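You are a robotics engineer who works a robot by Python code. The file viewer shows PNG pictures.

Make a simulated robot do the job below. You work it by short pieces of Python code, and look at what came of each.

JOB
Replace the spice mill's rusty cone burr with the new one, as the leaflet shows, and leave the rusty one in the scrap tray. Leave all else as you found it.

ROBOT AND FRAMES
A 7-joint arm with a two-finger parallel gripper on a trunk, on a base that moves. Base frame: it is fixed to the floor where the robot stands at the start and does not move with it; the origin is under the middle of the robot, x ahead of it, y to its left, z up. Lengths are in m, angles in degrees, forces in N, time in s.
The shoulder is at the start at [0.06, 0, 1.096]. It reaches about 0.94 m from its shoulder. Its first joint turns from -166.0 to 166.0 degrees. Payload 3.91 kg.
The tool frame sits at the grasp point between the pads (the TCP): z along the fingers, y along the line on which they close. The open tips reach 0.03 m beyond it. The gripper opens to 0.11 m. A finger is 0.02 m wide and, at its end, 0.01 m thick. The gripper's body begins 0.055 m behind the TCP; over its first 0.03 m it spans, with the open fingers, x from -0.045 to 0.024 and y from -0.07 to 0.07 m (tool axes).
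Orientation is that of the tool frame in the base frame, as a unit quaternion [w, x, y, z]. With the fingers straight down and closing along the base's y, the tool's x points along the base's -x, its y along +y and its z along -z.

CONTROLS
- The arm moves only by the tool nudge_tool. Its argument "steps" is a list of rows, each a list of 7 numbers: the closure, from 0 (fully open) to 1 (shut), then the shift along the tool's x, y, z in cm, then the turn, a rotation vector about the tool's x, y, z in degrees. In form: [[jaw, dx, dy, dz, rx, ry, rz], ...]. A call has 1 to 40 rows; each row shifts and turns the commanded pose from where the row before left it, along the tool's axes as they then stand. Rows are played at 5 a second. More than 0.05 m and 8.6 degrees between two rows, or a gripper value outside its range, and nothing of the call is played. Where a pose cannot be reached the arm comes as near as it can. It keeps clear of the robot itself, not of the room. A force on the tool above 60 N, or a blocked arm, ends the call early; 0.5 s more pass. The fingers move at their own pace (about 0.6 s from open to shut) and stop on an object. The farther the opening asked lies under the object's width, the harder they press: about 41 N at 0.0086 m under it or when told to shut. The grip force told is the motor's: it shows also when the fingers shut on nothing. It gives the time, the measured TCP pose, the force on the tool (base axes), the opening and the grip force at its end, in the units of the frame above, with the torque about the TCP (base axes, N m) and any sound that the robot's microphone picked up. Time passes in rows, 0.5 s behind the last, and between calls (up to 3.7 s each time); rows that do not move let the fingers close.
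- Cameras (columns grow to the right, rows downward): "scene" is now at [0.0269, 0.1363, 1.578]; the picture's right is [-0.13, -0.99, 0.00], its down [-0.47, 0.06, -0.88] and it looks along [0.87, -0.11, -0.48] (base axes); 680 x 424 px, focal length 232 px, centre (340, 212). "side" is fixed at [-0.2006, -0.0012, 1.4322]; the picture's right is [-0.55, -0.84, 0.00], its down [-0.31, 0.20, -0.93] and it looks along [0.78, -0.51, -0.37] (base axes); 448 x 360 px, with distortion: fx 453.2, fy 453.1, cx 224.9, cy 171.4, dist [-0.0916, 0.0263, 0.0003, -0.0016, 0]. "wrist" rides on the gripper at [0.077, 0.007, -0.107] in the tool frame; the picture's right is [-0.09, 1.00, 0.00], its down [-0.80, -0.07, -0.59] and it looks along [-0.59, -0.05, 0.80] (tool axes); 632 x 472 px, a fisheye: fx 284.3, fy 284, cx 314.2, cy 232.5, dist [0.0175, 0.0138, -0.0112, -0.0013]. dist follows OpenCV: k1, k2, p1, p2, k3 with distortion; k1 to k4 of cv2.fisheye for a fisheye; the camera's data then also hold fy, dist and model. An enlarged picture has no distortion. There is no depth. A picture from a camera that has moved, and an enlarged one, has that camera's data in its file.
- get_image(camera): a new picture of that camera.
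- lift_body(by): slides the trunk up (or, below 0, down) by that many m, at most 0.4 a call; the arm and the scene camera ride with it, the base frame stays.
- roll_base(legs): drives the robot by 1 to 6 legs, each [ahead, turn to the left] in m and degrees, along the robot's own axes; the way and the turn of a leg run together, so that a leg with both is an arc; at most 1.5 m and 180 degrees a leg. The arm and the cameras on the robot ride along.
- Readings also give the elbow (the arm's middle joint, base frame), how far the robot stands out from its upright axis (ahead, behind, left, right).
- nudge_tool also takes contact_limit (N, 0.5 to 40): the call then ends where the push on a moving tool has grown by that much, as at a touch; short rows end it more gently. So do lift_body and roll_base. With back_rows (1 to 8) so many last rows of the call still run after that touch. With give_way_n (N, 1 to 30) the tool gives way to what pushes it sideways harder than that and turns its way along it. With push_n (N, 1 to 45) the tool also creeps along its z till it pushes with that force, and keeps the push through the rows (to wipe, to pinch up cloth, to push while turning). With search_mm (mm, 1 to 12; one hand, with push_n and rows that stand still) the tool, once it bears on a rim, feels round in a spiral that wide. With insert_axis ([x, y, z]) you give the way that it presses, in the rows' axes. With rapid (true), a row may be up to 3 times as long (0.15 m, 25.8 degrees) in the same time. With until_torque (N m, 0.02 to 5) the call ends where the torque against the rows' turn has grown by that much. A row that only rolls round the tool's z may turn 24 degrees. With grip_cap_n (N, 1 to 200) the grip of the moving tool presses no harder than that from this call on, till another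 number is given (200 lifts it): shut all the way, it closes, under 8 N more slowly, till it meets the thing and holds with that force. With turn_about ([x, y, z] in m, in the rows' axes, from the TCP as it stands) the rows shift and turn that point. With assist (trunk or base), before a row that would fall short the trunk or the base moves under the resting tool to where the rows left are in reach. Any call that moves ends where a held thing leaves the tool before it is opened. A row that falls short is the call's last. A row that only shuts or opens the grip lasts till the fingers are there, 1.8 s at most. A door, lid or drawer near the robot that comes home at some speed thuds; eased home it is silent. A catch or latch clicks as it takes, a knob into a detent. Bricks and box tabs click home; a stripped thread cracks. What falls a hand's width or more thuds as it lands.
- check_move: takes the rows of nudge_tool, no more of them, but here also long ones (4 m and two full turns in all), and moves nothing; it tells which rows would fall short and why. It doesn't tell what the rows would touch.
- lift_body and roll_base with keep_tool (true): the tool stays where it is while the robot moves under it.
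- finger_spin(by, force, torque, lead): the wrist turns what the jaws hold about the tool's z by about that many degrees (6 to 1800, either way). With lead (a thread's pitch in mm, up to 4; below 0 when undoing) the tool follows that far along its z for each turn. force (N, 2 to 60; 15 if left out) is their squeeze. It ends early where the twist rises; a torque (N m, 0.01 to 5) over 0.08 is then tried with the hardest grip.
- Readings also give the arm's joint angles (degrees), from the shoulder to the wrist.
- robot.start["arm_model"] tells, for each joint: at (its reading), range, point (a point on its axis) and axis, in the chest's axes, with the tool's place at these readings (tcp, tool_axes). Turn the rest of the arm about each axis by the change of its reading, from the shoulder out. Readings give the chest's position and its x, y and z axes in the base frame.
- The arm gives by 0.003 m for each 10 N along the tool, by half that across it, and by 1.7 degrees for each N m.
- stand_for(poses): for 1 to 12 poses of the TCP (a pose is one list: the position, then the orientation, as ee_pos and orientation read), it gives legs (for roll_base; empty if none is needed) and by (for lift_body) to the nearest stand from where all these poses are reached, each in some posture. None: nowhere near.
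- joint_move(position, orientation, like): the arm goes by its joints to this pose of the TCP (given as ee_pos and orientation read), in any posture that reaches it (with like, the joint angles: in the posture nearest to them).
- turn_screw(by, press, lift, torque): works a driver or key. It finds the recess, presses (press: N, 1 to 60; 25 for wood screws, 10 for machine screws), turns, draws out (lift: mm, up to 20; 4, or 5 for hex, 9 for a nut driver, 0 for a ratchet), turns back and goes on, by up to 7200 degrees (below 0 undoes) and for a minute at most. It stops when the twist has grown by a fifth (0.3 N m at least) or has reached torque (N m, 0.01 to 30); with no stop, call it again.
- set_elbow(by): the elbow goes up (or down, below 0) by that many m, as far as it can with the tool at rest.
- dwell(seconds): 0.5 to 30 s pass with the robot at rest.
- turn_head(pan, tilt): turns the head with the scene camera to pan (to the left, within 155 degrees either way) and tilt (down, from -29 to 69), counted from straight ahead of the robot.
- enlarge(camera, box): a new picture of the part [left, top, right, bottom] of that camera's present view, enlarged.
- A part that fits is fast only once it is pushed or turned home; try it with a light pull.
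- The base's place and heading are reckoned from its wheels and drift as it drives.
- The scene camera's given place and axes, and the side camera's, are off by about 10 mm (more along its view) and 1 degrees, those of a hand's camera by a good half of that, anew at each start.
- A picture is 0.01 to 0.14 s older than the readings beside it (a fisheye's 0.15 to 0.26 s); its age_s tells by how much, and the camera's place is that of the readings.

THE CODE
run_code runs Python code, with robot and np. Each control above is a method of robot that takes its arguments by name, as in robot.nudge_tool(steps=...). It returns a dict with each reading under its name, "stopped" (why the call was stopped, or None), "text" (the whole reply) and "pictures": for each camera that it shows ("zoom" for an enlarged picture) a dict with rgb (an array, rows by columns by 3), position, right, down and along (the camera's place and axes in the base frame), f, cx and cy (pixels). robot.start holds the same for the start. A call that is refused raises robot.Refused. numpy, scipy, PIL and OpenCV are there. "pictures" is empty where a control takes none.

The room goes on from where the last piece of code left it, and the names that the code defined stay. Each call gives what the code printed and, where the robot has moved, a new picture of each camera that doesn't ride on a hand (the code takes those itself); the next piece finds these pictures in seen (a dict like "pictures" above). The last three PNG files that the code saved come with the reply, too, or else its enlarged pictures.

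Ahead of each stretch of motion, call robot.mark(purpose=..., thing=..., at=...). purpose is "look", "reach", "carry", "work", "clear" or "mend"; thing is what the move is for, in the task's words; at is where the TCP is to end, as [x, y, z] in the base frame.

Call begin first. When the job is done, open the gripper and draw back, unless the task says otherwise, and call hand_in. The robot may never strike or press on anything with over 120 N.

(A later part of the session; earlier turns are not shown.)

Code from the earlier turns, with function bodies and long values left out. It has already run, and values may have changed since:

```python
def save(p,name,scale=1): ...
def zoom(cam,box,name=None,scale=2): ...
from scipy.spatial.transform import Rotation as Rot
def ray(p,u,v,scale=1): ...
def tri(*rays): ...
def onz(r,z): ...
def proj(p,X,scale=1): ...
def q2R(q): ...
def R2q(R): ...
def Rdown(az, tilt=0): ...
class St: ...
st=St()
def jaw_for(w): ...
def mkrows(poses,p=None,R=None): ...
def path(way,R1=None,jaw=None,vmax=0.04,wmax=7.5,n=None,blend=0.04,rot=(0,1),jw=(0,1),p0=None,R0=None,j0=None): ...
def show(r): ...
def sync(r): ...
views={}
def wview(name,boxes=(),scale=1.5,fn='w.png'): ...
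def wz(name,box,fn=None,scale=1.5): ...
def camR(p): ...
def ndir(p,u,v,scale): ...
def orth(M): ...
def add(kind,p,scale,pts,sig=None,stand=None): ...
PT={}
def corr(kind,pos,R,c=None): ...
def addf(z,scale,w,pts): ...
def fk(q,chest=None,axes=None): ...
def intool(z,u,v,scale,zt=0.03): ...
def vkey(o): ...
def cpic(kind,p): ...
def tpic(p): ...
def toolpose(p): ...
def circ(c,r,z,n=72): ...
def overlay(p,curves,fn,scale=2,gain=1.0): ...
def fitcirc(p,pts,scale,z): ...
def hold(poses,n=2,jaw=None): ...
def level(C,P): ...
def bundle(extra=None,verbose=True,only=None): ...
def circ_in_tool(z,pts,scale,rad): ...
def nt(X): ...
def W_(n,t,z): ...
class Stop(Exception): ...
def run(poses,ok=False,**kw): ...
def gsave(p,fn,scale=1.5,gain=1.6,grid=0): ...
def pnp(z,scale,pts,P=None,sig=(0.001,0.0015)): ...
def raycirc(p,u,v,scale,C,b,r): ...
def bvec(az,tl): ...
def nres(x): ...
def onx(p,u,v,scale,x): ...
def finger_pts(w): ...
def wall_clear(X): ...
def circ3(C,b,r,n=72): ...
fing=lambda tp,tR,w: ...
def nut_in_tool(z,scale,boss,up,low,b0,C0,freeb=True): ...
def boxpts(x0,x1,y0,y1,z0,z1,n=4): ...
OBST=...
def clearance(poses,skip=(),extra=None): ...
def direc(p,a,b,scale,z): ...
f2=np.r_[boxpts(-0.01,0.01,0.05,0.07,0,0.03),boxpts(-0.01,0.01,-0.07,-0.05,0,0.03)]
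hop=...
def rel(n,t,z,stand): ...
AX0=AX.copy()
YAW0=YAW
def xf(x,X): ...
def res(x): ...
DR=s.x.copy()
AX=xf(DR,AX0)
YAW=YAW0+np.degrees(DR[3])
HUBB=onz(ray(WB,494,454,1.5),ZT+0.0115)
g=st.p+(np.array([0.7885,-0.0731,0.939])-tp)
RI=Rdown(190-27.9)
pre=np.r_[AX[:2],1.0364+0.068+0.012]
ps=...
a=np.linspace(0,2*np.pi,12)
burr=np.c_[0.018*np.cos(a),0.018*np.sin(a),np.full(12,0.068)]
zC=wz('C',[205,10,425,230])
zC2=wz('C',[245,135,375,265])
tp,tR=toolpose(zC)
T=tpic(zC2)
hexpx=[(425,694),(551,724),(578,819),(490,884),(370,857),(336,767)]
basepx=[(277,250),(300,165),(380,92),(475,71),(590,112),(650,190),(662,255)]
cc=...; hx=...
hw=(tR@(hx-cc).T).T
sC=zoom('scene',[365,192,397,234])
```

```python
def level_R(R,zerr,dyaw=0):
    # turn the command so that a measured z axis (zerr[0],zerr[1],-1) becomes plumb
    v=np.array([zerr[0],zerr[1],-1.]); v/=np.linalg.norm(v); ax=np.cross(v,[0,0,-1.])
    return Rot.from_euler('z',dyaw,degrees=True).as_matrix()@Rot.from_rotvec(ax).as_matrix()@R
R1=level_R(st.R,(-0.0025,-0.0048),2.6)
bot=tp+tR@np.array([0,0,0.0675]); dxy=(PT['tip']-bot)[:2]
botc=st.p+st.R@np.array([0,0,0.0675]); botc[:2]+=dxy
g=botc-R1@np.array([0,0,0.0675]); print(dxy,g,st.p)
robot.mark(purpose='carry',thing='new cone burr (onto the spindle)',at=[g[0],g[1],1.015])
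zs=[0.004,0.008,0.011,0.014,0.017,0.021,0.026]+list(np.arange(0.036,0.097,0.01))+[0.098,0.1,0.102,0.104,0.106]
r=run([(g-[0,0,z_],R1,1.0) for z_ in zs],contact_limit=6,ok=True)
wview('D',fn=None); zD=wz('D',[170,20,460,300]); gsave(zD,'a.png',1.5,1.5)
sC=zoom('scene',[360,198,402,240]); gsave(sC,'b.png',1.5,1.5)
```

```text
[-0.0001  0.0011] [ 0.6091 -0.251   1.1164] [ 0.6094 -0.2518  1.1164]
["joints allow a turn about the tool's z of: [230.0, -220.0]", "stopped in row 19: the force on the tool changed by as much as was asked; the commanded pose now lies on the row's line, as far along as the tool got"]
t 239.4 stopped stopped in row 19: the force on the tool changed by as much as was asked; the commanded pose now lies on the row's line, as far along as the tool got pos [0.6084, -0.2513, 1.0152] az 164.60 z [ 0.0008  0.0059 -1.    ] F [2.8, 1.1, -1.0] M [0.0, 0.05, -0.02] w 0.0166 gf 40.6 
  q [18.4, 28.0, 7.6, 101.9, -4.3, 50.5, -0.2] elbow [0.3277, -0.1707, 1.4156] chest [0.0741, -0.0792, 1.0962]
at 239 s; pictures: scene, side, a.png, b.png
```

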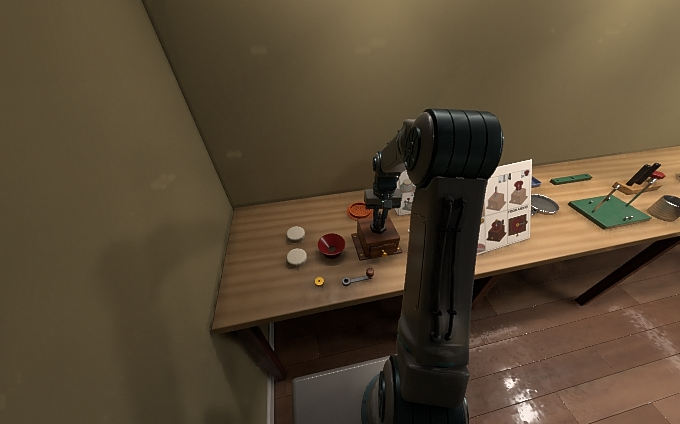

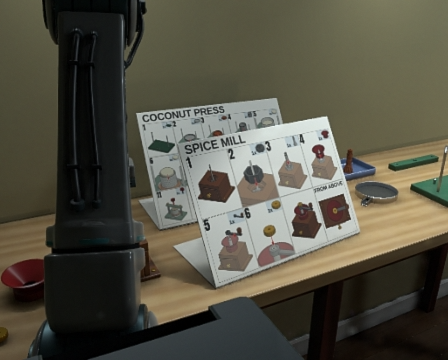

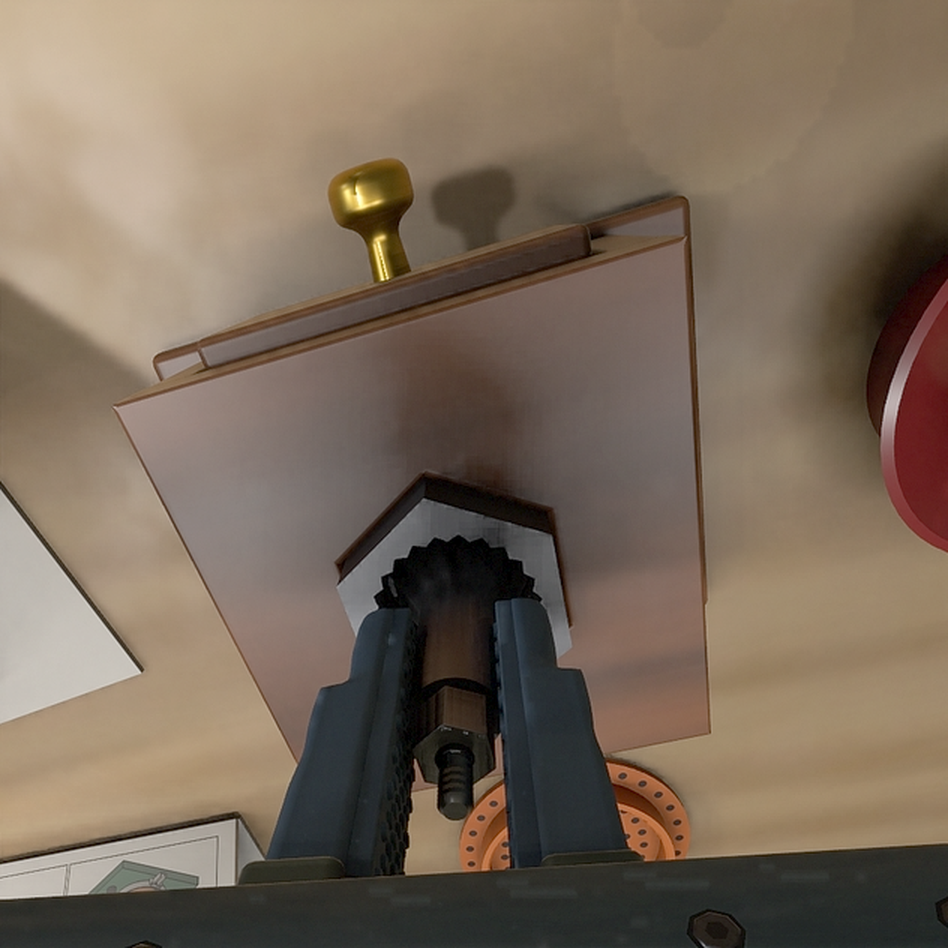

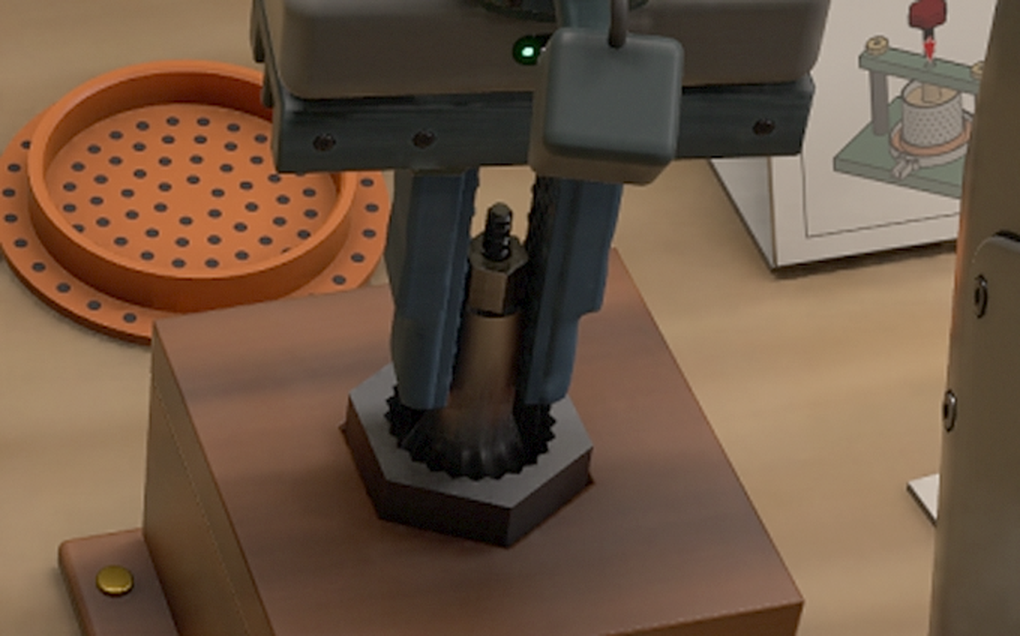

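```python
robot.mark(purpose='clear',thing='new cone burr',at=list(st.p+[0,0,0.07]))
r=run([(st.p,st.R,jaw_for(0.036))]*2)
HB=xf(DR,np.array([0.6252,-0.0828,0.917])); RH=Rdown(YAW-90); pre=np.r_[HB[:2],0.962]
OBST['spindle']=('cyl',(0,0,0.01,1.0364))
ps=hold(path([st.p+[0,0,0.095],np.r_[HB[:2],1.075],pre],RH,0.0,blend=0.045,rot=(0.1,0.85),jw=(0.15,0.7)),2)
print(len(ps),clearance(ps),[np.round(nt(p[0]),3) for p in ps[:9]],robot.check_move(steps=mkrows(ps))['text'])
robot.mark(purpose='reach',thing='hopper',at=[HB[0],HB[1],0.931])
r=run(ps)
wview('E',fn='w.png'); zE=wz('E',[190,50,430,290]); gsave(zE,'a.png',1.5,1.5)
sC=zoom('scene',[360,198,402,240]); gsave(sC,'b.png',1.5,1.5)
```

```text
t 240.2 stopped None pos [0.6075, -0.2519, 1.0148] az 164.60 z [ 0.0005  0.004  -1.    ] F [-0.4, -0.6, -1.1] M [0.02, -0.01, 0.0] w 0.0365 gf 0.2 
  q [18.5, 28.0, 7.6, 102.0, -4.3, 50.4, -0.3] elbow [0.3235, -0.1709, 1.4115] chest [0.0735, -0.0793, 1.0963]
23 {'spindle': (0.037, 0)} [array([-0.001,  0.   ,  1.018]), array([-0.001,  0.   ,  1.028]), array([-0.001,  0.   ,  1.044]), array([-0.001,  0.   ,  1.063]), array([-0.001,  0.003,  1.082]), array([-0.001,  0.013,  1.098]), array([-0.001,  0.032,  1.103]), array([-0.001,  0.051,  1.1  ]), array([-0.001,  0.07 ,  1.096])] every row is in reach
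t 244.9 stopped None pos [0.6249, -0.0841, 0.9608] az -96.49 z [-0.0042  0.0017 -1.    ] F [0.0, -0.1, -0.4] M [-0.03, -0.02, -0.05] w 0.1089 gf 0.0 
  q [13.4, 34.2, 26.5, 106.5, -20.8, 44.3, -66.1] elbow [0.3659, -0.1533, 1.3949] chest [0.0737, -0.0791, 1.0963]
at 245 s; pictures: scene, side, w.png, a.png, b.png
```

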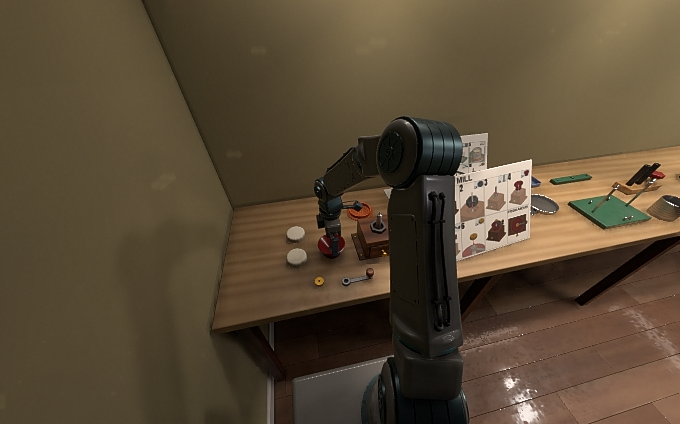

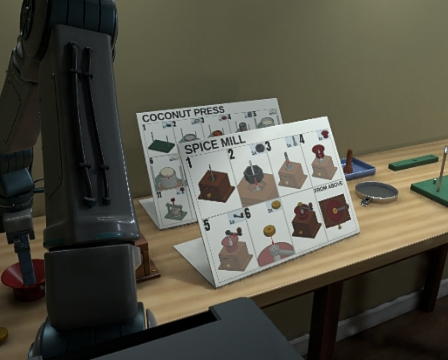

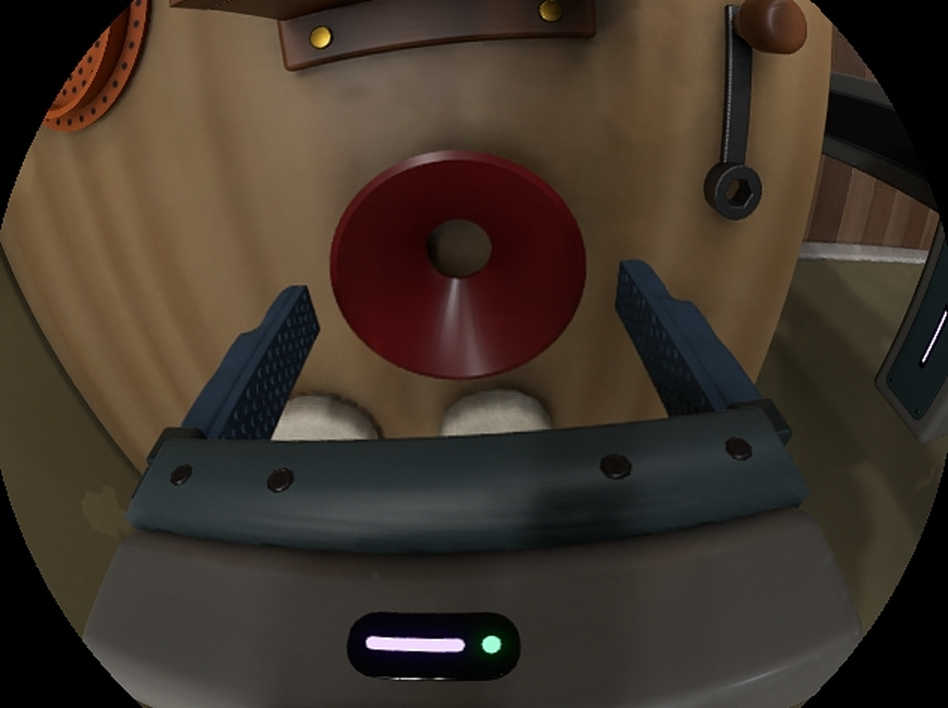

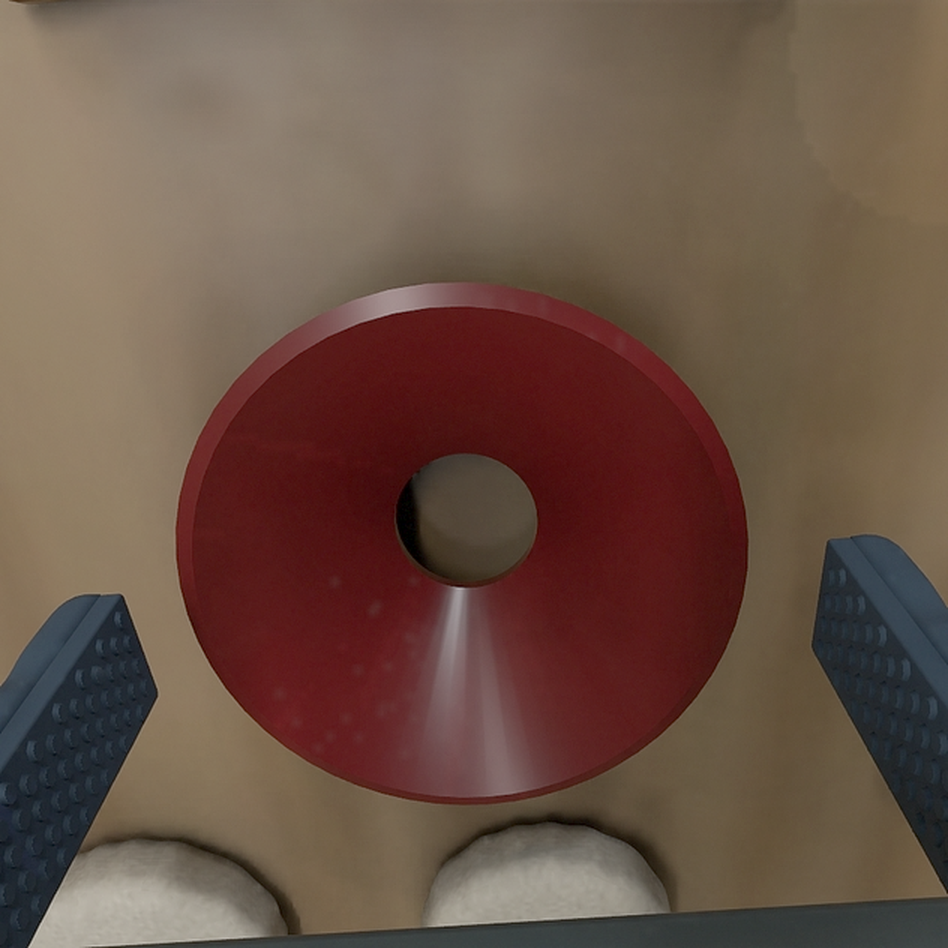

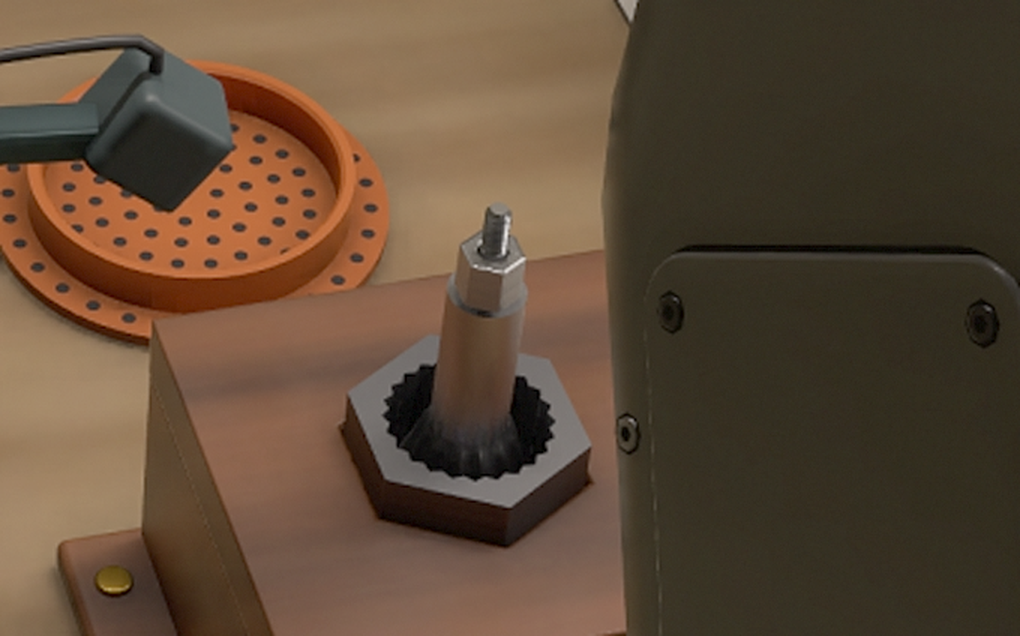

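```python
rimpx=[(176,540),(455,281),(748,545),(465,804),(260,725),(680,710),(260,355),(660,360)]
c,e=circ_in_tool(zE,rimpx,1.5,0.05042); print(c,e)
tp,tR=toolpose(zE); print(tp,st.p,tp+tR@c, fitcirc(cpic('wrist',zE),rimpx,1.5,0.917))
g=st.p+tR@(c-np.array([0,0,0.014])); print(g)
r=run(path([np.r_[g[:2],st.p[2]-0.01],g],vmax=0.012,blend=0.008))
r=run(hold([(st.p,st.R,1.0)],3),grip_cap_n=25)
robot.mark(purpose='carry',thing='hopper',at=[AX[0],AX[1],1.018])
pre=np.r_[AX[:2],1.0364+0.060+0.012]
ps=hold(path([np.r_[st.p[:2],1.135],np.r_[AX[:2],1.135],pre],blend=0.03,vmax=0.035),2)
print(len(ps),clearance(ps,skip=['hopper']),clearance(ps[2:],skip=['hopper'],extra=hop))
```

```text
[-0.0022 -0.0026  0.0457] 0.0004415300442281306
[ 0.6268 -0.083   0.9607] [ 0.6273 -0.0826  0.962 ] [ 0.6295 -0.081   0.915 ] (array([ 0.6292, -0.082 ]), np.float64(0.0497667767077068), np.float64(0.0004325086362376371))
[ 0.6301 -0.0806  0.9303]
t 246.4 stopped None pos [0.6304, -0.0811, 0.9261] az -96.49 z [-0.0042  0.0017 -1.    ] F [1.8, 0.0, -1.0] M [0.04, 0.0, 0.02] w 0.1089 gf 0.0 
  q [11.5, 37.9, 24.7, 106.3, -22.8, 40.9, -64.3] elbow [0.386, -0.1505, 1.3714] chest [0.0737, -0.0792, 1.0963]
t 247.8 stopped None pos [0.6304, -0.0795, 0.9287] az -96.49 z [-0.0013  0.0015 -1.    ] F [0.5, 0.6, 0.7] M [0.03, 0.0, 0.0] w 0.0993 gf 22.8 
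  q [11.5, 37.7, 24.7, 106.3, -22.7, 40.9, -64.3] elbow [0.3854, -0.1526, 1.3789] chest [0.0736, -0.0792, 1.0963]
16 {} {'spindle': (0.026, 13)}
at 248 s; pictures: scene, side
```

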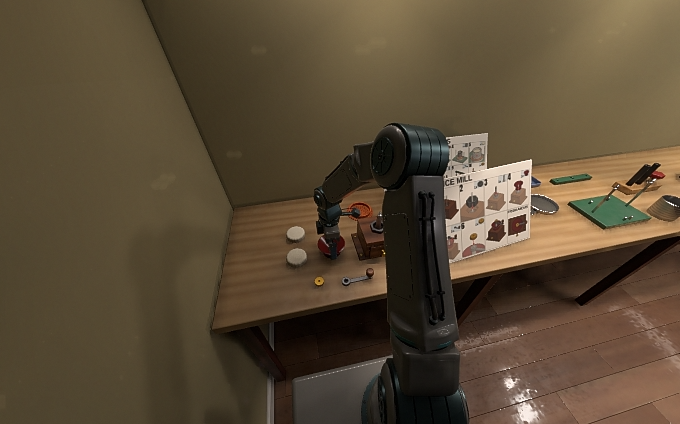

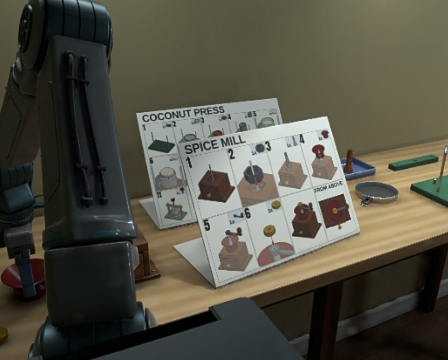

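```python
pre=np.r_[AX[:2],1.074]
ps=hold(path([np.r_[st.p[:2],1.135],np.r_[AX[:2],1.137],pre],blend=0.03,vmax=0.03),2)
r=run(ps)
wview('F',fn='w.png'); zF=wz('F',[160,20,470,330]); gsave(zF,'a.png',1.5,1.5)
sC=zoom('scene',[355,195,405,245]); gsave(sC,'b.png',1.5,1.5)
```

```text
t 251.7 stopped None pos [0.609, -0.253, 1.0728] az -96.49 z [-0.0042  0.0017 -1.    ] F [0.1, -0.6, -1.6] M [0.0, 0.01, 0.0] w 0.0993 gf 23.7 
  q [33.6, 25.7, 27.7, 97.9, -13.3, 59.8, -91.8] elbow [0.2931, -0.2017, 1.4249] chest [0.0737, -0.0793, 1.096]
at 252 s; pictures: scene, side, w.png, a.png, b.png
```

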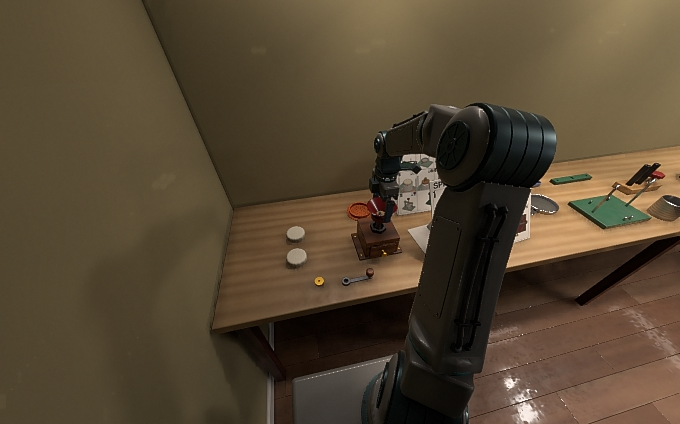

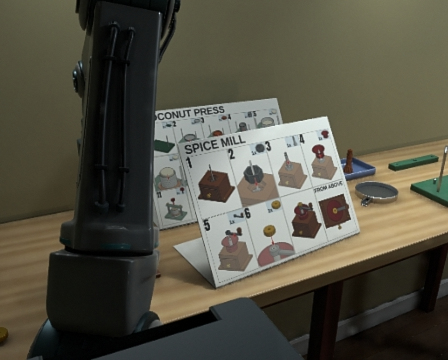

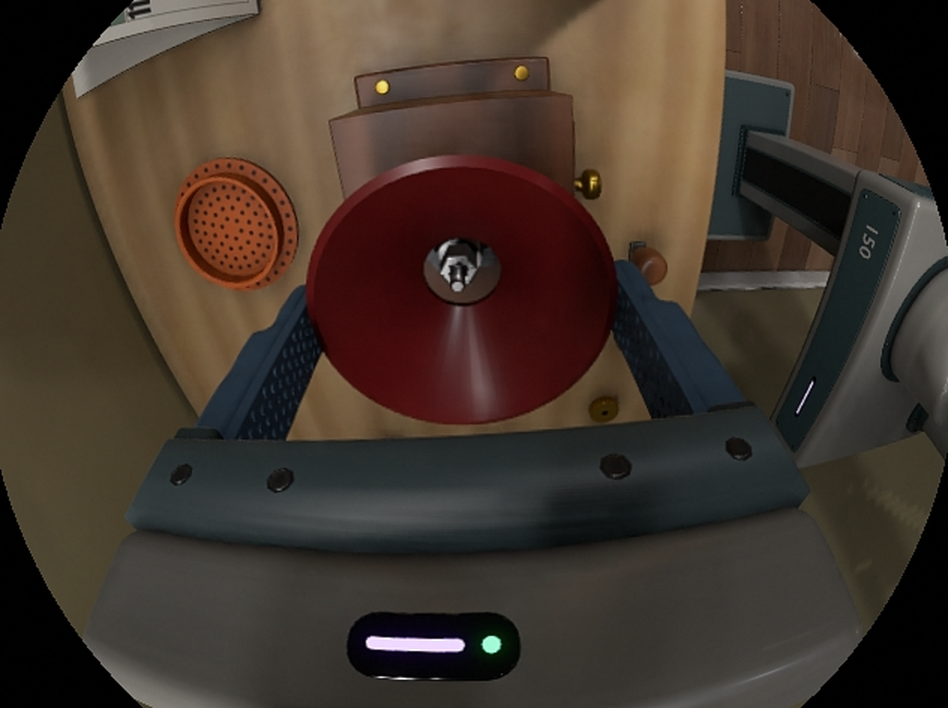

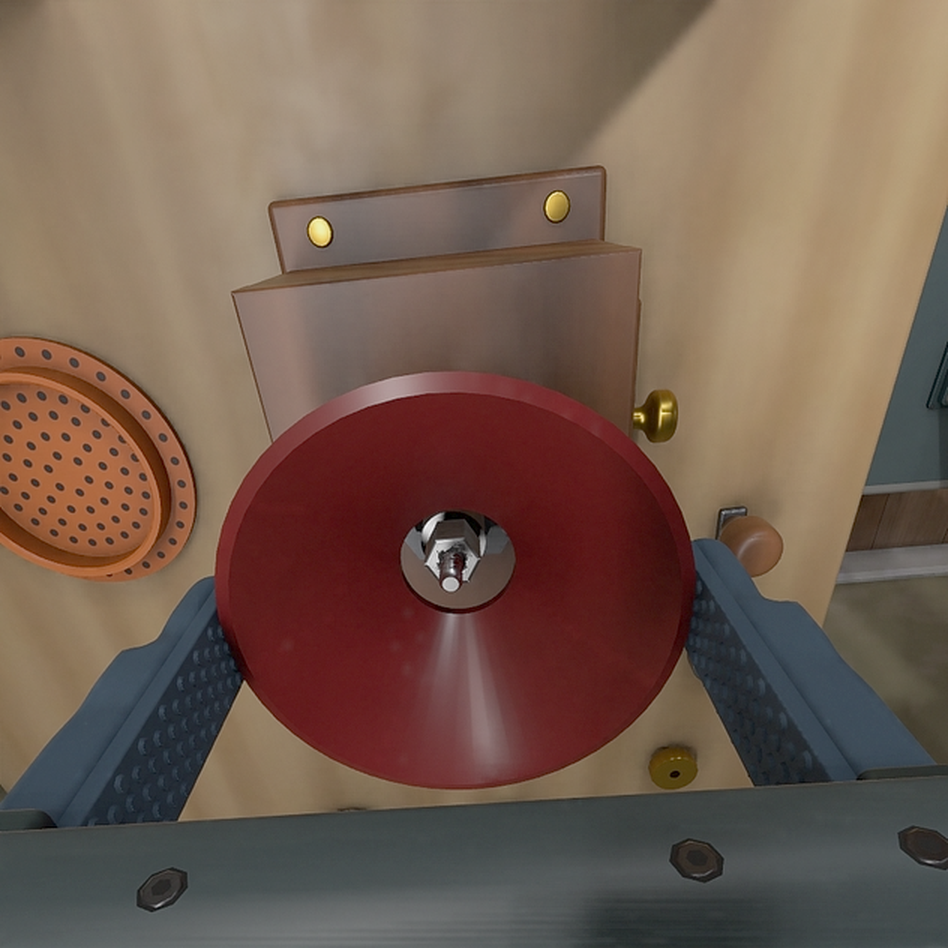

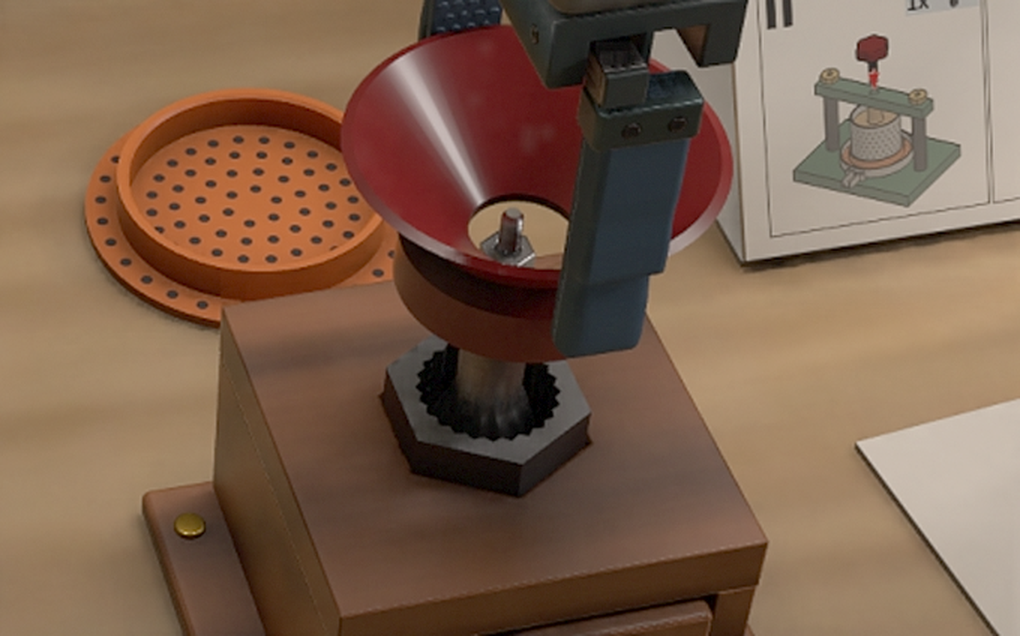

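```python
pnp(zF,1.5,dict(screwBR=(320,232),screwFR=(557,206.5),BRtop=(231,292),FRtop=(642,250),tip=(450,584)),sig=(0.0015,0.002))
tp,tR=toolpose(zF)
c1,e=circ_in_tool(zF,[(215,585),(455,371),(696,580),(465,789),(262,704),(660,690),(270,445),(635,442)],1.5,0.05042); print('rim now',c1,e)
zs_=views['s']['zooms'][0]
c0,e=circ_in_tool(zs_,[(217,585),(455,372),(695,580),(465,787),(262,701),(660,687)],1.5,0.05042); print('rim then',c0,e)
print('throat now',fitcirc(tpic(zF),[(400,560),(457,510),(516,558),(460,613)],1.5,c1[2]+0.0297),'then',fitcirc(tpic(zs_),[(401,560),(457,509),(515,558)],1.5,c0[2]+0.0297))
tp0,tR0=toolpose(zs_); print('then: skirt centre vs axis',tp0+tR0@(c0+[0,0,0.046])-AX0,tR0[:,2])
print('now',tp,st.p,tR[:,2],tp+tR@(c1+[0,0,0.046])-AX,'yaw',np.degrees(np.arctan2(tR[1,0],tR[0,0]))-YAW,np.degrees(np.arctan2(tR0[1,0],tR0[0,0]))-YAW0)
```

```text
pnp [ 1.24 -0.53  0.17] [ 0.06 -0.01 -0.04] res [0.6 0.1 0.1 0.7 0.5]
rim now [ 0.0022 -0.0001  0.0131] 0.00018823524041373246
rim then [ 0.0019 -0.0001  0.014 ] 0.0002534997173303036
throat now (array([0.0022, 0.    ]), np.float64(0.014506611667466812), np.float64(0.0002060934474153349)) then (array([0.0018, 0.    ]), np.float64(0.01452162058692005), np.float64(3.469446951953614e-18))
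then: skirt centre vs axis [ 0.0003  0.0003 -0.0823] [-0.0027  0.0013 -1.    ]
now [ 0.6076 -0.2518  1.073 ] [ 0.6094 -0.2518  1.074 ] [-0.0027  0.0045 -1.    ] [-0.0022 -0.0019 -0.0258] yaw -90.15360350422286 -90.0474914696259
at 252 s; pictures: none, as the robot has not moved
```

```python
g=st.p+np.array([0.0023,0.0019,0]); zseat=st.p[2]-(tp[2]-(1.0035+c1[2])); print(zseat)
robot.mark(purpose='carry',thing='hopper (onto the ring burr)',at=[g[0],g[1],zseat])
r=run(path([np.r_[g[:2],st.p[2]-0.012],np.r_[g[:2],zseat+0.018]],vmax=0.012,blend=0.008))
r=run([(np.r_[g[:2],zseat+z_],st.R,1.0) for z_ in(0.015,0.013,0.011,0.009,0.006,0.003,0.001,-0.001,-0.003,-0.005)],contact_limit=5,ok=True)
wview('G',fn=None); zG=wz('G',[160,20,470,330]); gsave(zG,'a.png',1.5,1.5)
sC=zoom('scene',[355,195,405,245]); gsave(sC,'b.png',1.5,1.5)
```

```text
1.0176497491770125
t 253.4 stopped None pos [0.6112, -0.2512, 1.0339] az -96.49 z [-0.0027  0.003  -1.    ] F [0.3, 1.2, -1.6] M [-0.01, 0.0, -0.02] w 0.0993 gf 23.4 
  q [32.4, 28.8, 26.5, 100.2, -15.1, 54.8, -90.2] elbow [0.3093, -0.2079, 1.4119] chest [0.0736, -0.0793, 1.096]
["joints allow a turn about the tool's z of: [320.0, -120.0]", 'heard: snap', "stopped in row 9: the force on the tool changed by as much as was asked; the commanded pose now lies on the row's line, as far along as the tool got"]
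t 255.7 stopped stopped in row 9: the force on the tool changed by as much as was asked; the commanded pose now lies on the row's line, as far along as the tool got pos [0.61, -0.2493, 1.0167] az -96.49 z [-0.0042  0.0017 -1.    ] F [-4.8, 2.8, 1.4] M [0.0, -0.1, -0.04] w 0.0993 gf 22.8 
  q [31.9, 30.1, 26.0, 101.4, -16.0, 52.4, -89.4] elbow [0.3149, -0.2103, 1.4062] chest [0.0731, -0.079, 1.096]
at 256 s; pictures: scene, side, a.png, b.png
```

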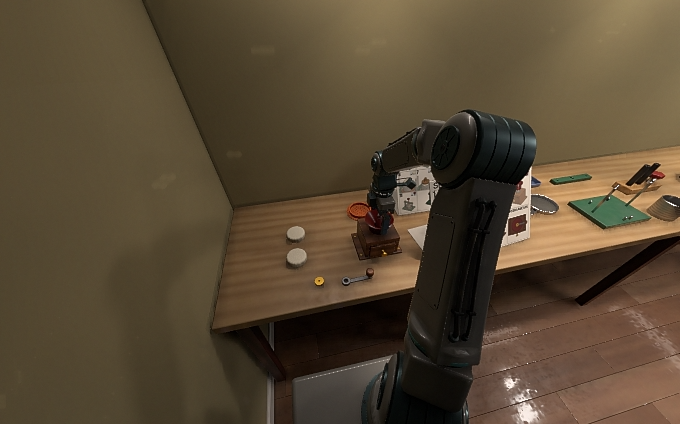

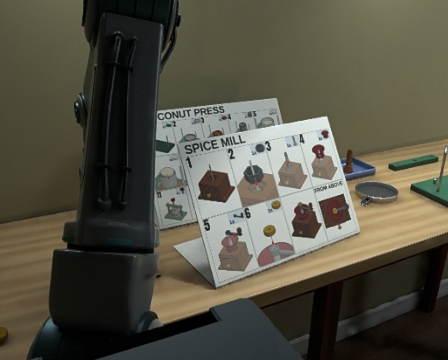

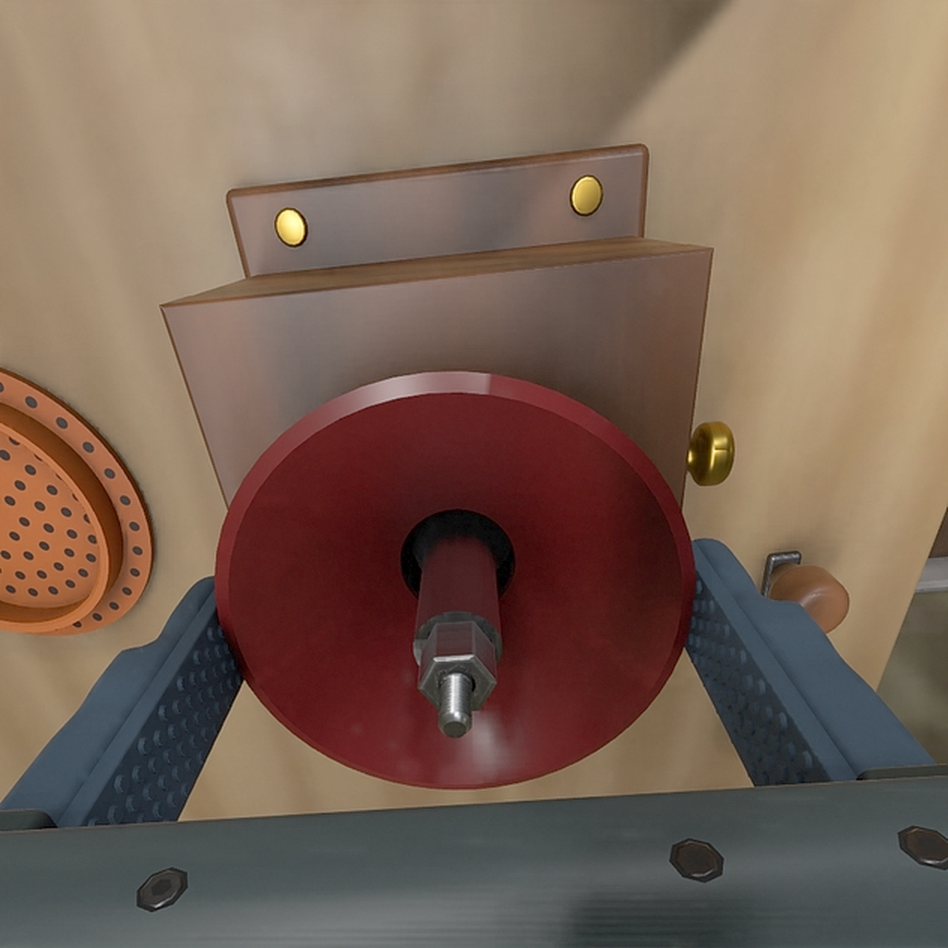

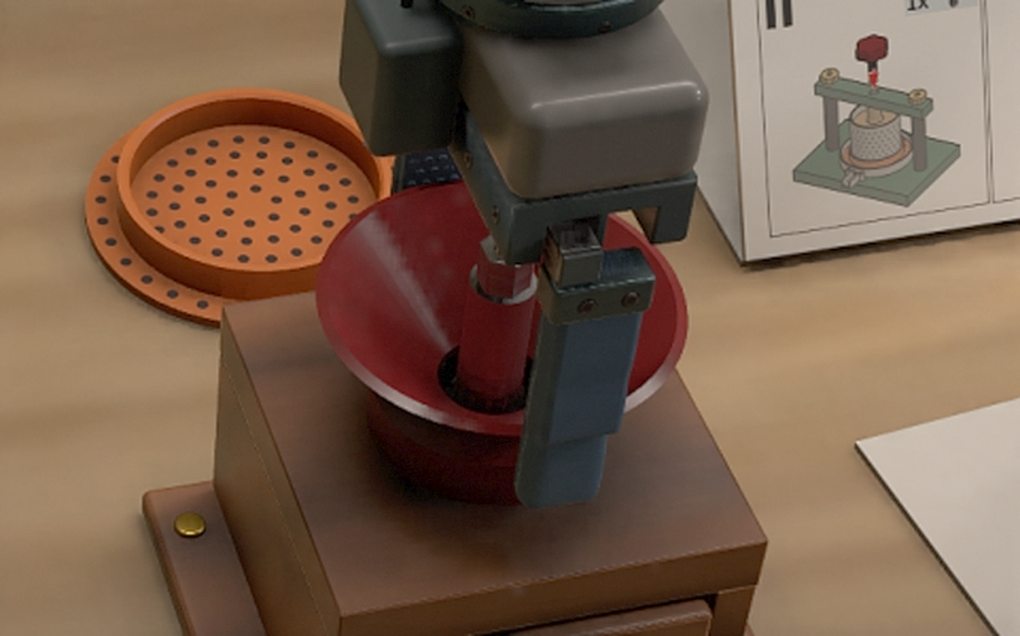

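```python
pnp(zG,1.5,dict(screwBR=(291,227),screwFR=(586,195),BRtop=(160,305),FRtop=(714,248),tip=(455,727)),sig=(0.0015,0.002))
tp,tR=toolpose(zG); print('rim centre',tp+tR@c1,AX,'(was 1.0035)')
zG2=wz('G',[275,205,335,265]); gsave(zG2,'a.png',1.5,1.8)
Wq=cpic('wrist',views['q']['zooms'][0]); print('crank in q',direc(Wq,(403,745),(338,395),1.5,0.878),direc(Wq,(482,735),(438,370),1.5,0.878))
```

```text
pnp [ 0.34 -0.68 -0.36] [ 0.12 -0.02  0.02] res [0.9 0.7 0.3 1.1 0.4]
rim centre [ 0.6097 -0.2515  1.0033] [ 0.6094 -0.2518  1.0396] (was 1.0035)
crank in q -95.8271123523663 -95.7700057499639
at 256 s; pictures: a.png
```

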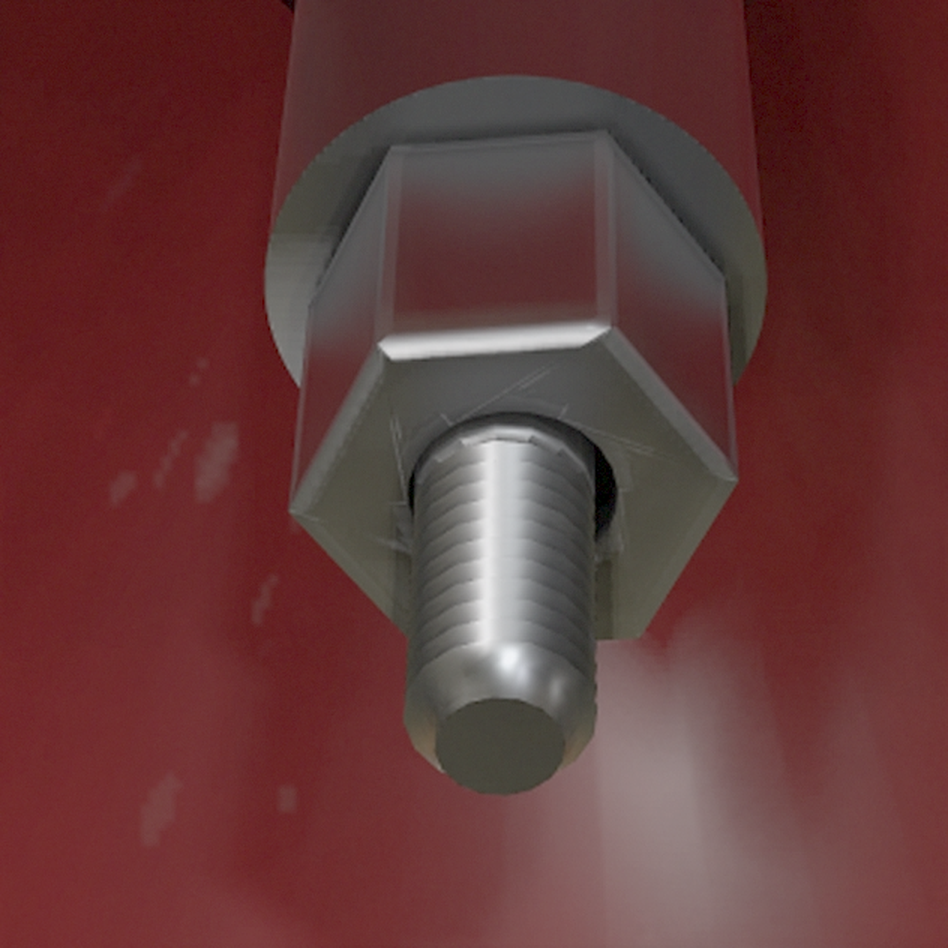

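```python
WG=cpic('wrist',zG2)
hx=np.array([onz(ray(WG,u,v,1.5),1.0243) for u,v in[(380,345),(609,326),(738,481),(640,638),(291,513)]]); HEXC=(hx[2]+hx[4])/2; print(HEXC,(hx[0]+hx[3])/2,onz(ray(WG,500,746,1.5),1.0364),np.linalg.norm(hx-HEXC,axis=1),np.degrees(np.arctan2(hx[:,1]-HEXC[1],hx[:,0]-HEXC[0]))%60)
robot.mark(purpose='clear',thing='hopper',at=list(st.p+[0,0,0.07]))
r=run([(st.p,st.R,0.0)]*2)
OBST['hopper']=('cyl',(0,0,0.0505,1.004))
RK=Rdown(-95.0,2.5); pre=np.r_[HUBB[:2],0.93]
ps=hold(path([st.p+[0,0,0.075],np.r_[HUBB[:2],1.06],pre],RK,jaw_for(0.042),blend=0.04,jw=(0.4,0.8)),2)
print(len(ps),clearance(ps),clearance(ps[2:],extra=f2),robot.check_move(steps=mkrows(ps))['text'])
robot.mark(purpose='reach',thing='crank',at=[HUBB[0],HUBB[1],0.903])
r=run(ps)
wview('H',fn=None); zH=wz('H',[200,0,430,250]); gsave(zH,'a.png',1.5,1.5)
sC=zoom('scene',[335,260,385,292]); gsave(sC,'b.png',1.5,1.5)
```

```text
[ 0.6093 -0.2515  1.0243] [ 0.6092 -0.2516  1.0243] [ 0.6096 -0.2514  1.0364] [0.0075 0.0076 0.0075 0.0075 0.0075] [53.0322 54.3897 53.5502 53.453  53.5502]
t 256.9 stopped None pos [0.6103, -0.2493, 1.0163] az -96.49 z [-0.0042  0.0017 -1.    ] F [0.5, -0.2, -0.1] M [0.0, 0.0, 0.04] w 0.1101 gf 0.1 
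  q [31.9, 30.1, 26.0, 101.5, -16.0, 52.3, -89.4] elbow [0.3151, -0.2071, 1.4094] chest [0.0737, -0.0793, 1.096]
15 {'spindle': (0.042, 0), 'leaf': (0.045, 0)} {'hopper': (0.038, 0), 'spindle': (0.029, 1), 'table': (0.03, 12)} every row is in reach
t 260.3 stopped None pos [0.4902, -0.0932, 0.9295] az -94.62 z [ 0.0017  0.0424 -0.9991] F [0.2, 0.3, 0.1] M [0.0, 0.02, 0.03] w 0.0424 gf 0.2 
  q [19.5, 23.8, 26.8, 133.3, -18.3, 26.3, -70.2] elbow [0.3037, -0.1501, 1.4291] chest [0.0736, -0.0792, 1.096]
at 260 s; pictures: scene, side, a.png, b.png
```

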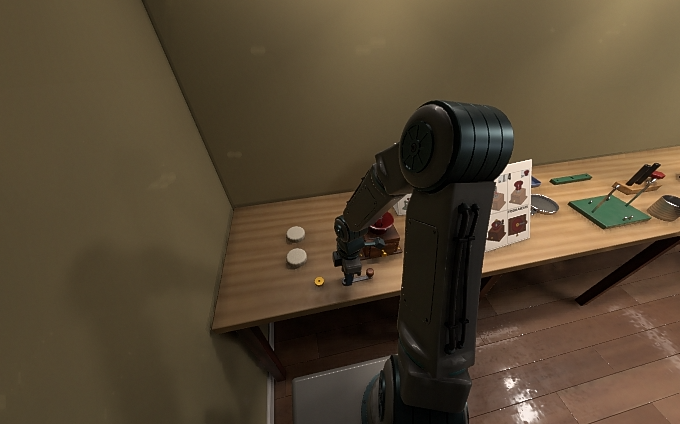

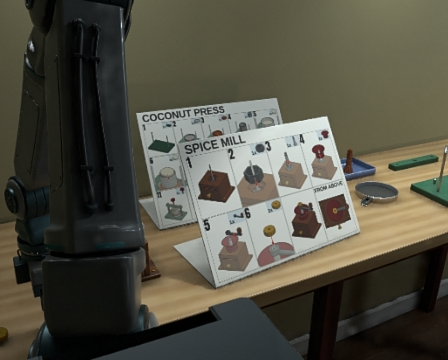

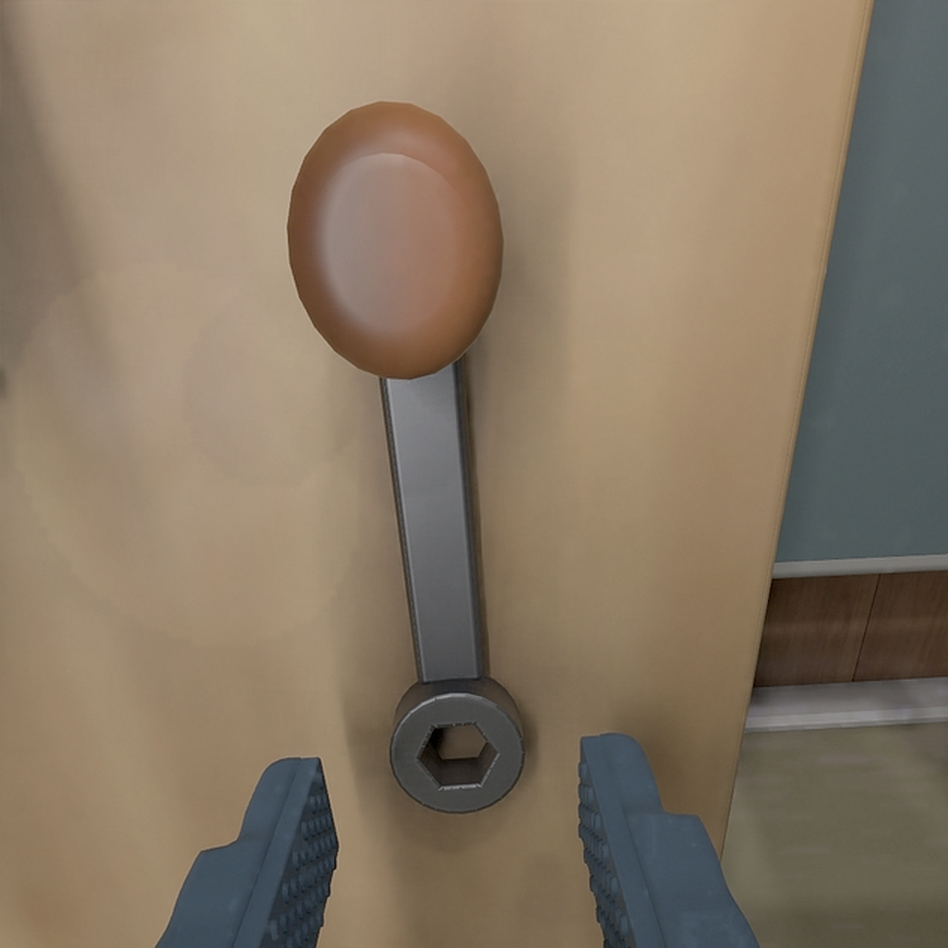

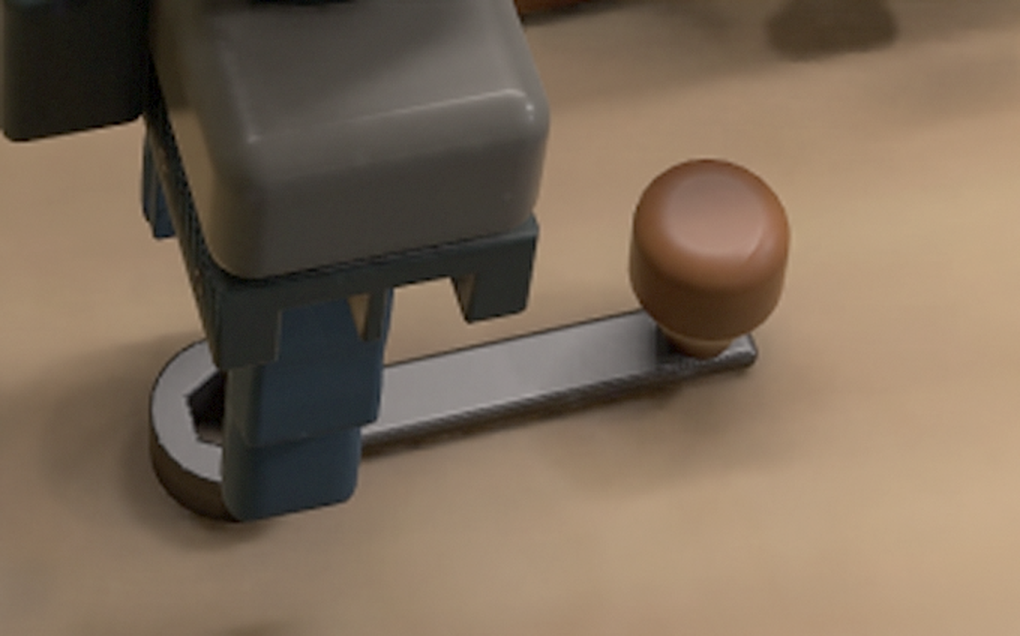

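```python
zH2=wz('H',[270,155,350,235]); gsave(zH2,'a.png',1.5,1.8)
zm_=views['m']['zooms'][0]; tpm,tRm=toolpose(zm_)
for rk in(0.012,0.0125):
    k0,e0=circ_in_tool(zm_,[(254,110),(483,135),(385,276),(290,225),(460,220)],1.5,rk); h0,_=circ_in_tool(zm_,[(377,722),(530,730),(455,795),(455,653)],1.5,0.0141)
    k1,e1=circ_in_tool(zH,[(287,230),(503,240),(405,379),(395,101),(310,330),(485,325),(325,135),(470,145)],1.5,rk); h1,_=circ_in_tool(zH,[(389,750),(525,755),(458,813),(457,692)],1.5,0.0141)
    d0=tRm@(k0-h0); d1=k1-h1; print(rk,'on mill (world)',d0,np.degrees(np.arctan2(d0[2],np.hypot(*d0[:2]))),e0,'| now (tool)',d1,np.degrees(np.arctan2(-d1[2],np.hypot(*d1[:2]))),e1,h1)
tp,tR=toolpose(zH); print(tp,st.p,tp+tR@h1)
T=tpic(zH); print('arm dir in tool',direc(T,(416,680),(379,380),1.5,h1[2]+0.004),direc(T,(488,675),(466,355),1.5,h1[2]+0.004))
```

```text
0.012 on mill (world) [-0.0095 -0.0815  0.0242] 16.44680434627895 0.00016712813397221776 | now (tool) [ 0.0807  0.0008 -0.0378] 25.121959025859578 0.00040407712638885866 [-0.0019  0.0002  0.0502]
0.0125 on mill (world) [-0.0092 -0.0818  0.0191] 13.04966677526323 0.00017409180622123335 | now (tool) [ 0.0809  0.0005 -0.0331] 22.252756625939494 0.0004209136733244589 [-0.0019  0.0002  0.0502]
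[ 0.4907 -0.0921  0.93  ] [ 0.49   -0.0894  0.93  ] [ 0.4909 -0.088   0.8799]
arm dir in tool 0.23925979611120066 0.14111336018880968
at 260 s; pictures: a.png
```

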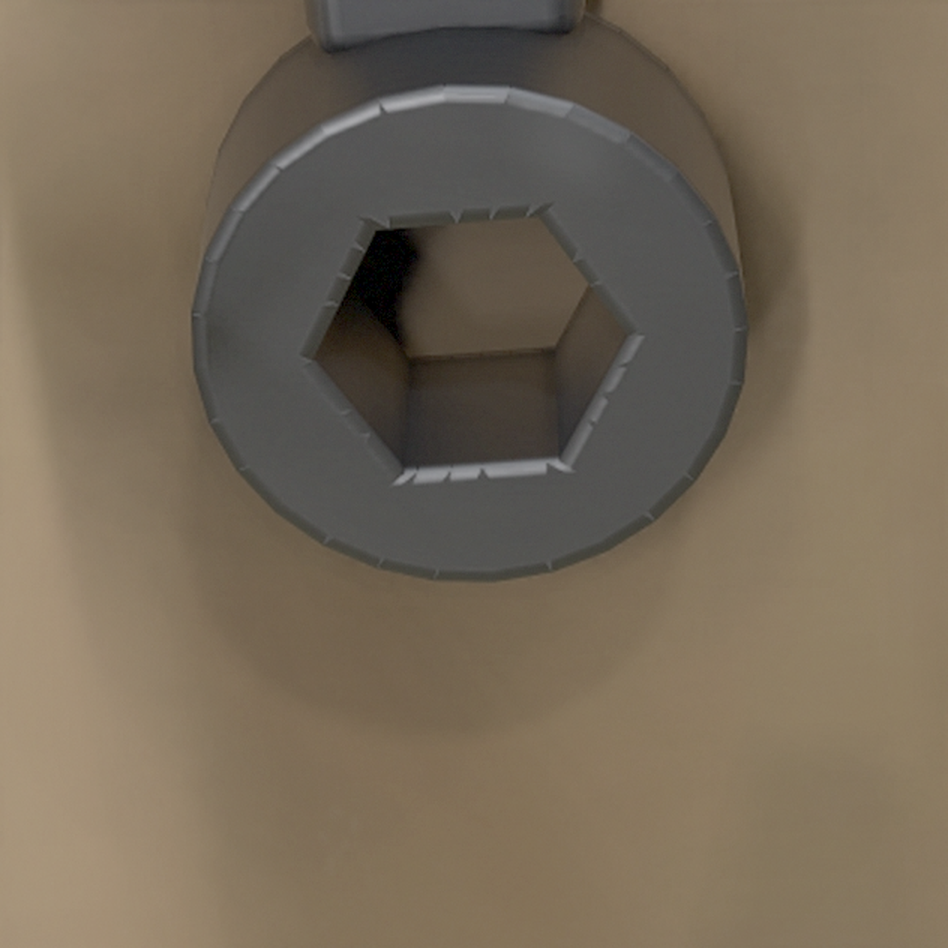

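```python
hp_=[(191,325),(460,85),(747,335),(475,581),(277,165),(680,170),(270,500),(680,495)]
h1,e=circ_in_tool(zH2,hp_,1.5,0.0140); print(h1,e,tp+tR@h1)
cw=fitcirc(cpic('wrist',zH2),hp_,1.5,0.8825); print(cw)
hw=(tp+tR@h1+np.r_[cw[0],0.8825])/2; ht=tR.T@(hw-tp); print(ht)
g=st.p+tR@(ht-np.array([0,0,0.0195])); print(g)
r=run(path([st.p+tR@np.array([ht[0],ht[1],0.012]),g],jaw=jaw_for(0.038),vmax=0.012,blend=0.008),contact_limit=4,ok=True)
r=run(hold([(st.p,st.R,1.0)],3),grip_cap_n=40)
wview('I',fn=None); zI=wz('I',[200,20,430,250]); gsave(zI,'a.png',1.5,1.5)
```

```text
[-0.0021  0.0003  0.0501] 0.00032549176326270024 [ 0.4908 -0.0878  0.8801]
(array([ 0.4906, -0.0891]), np.float64(0.013918704459389265), np.float64(0.00028174117623260345))
[-0.0015  0.0004  0.0489]
[ 0.4898 -0.0866  0.9007]
t 262.2 stopped None pos [0.4915, -0.088, 0.9015] az -94.78 z [ 0.0059  0.0408 -0.9992] F [-0.1, -0.6, 0.5] M [0.0, 0.01, 0.03] w 0.0382 gf 0.0 
  q [15.1, 27.7, 22.7, 133.6, -22.0, 21.8, -66.3] elbow [0.3297, -0.146, 1.4139] chest [0.0736, -0.0792, 1.096]
t 263.4 stopped None pos [0.4916, -0.0879, 0.9015] az -94.62 z [ 0.0059  0.0408 -0.9992] F [-0.4, -0.3, -0.5] M [0.02, 0.01, -0.01] w 0.0266 gf 41.3 
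  q [15.0, 27.7, 22.7, 133.6, -22.1, 21.8, -66.2] elbow [0.3315, -0.1469, 1.4145] chest [0.0736, -0.0792, 1.096]
at 263 s; pictures: scene, side, a.png
```

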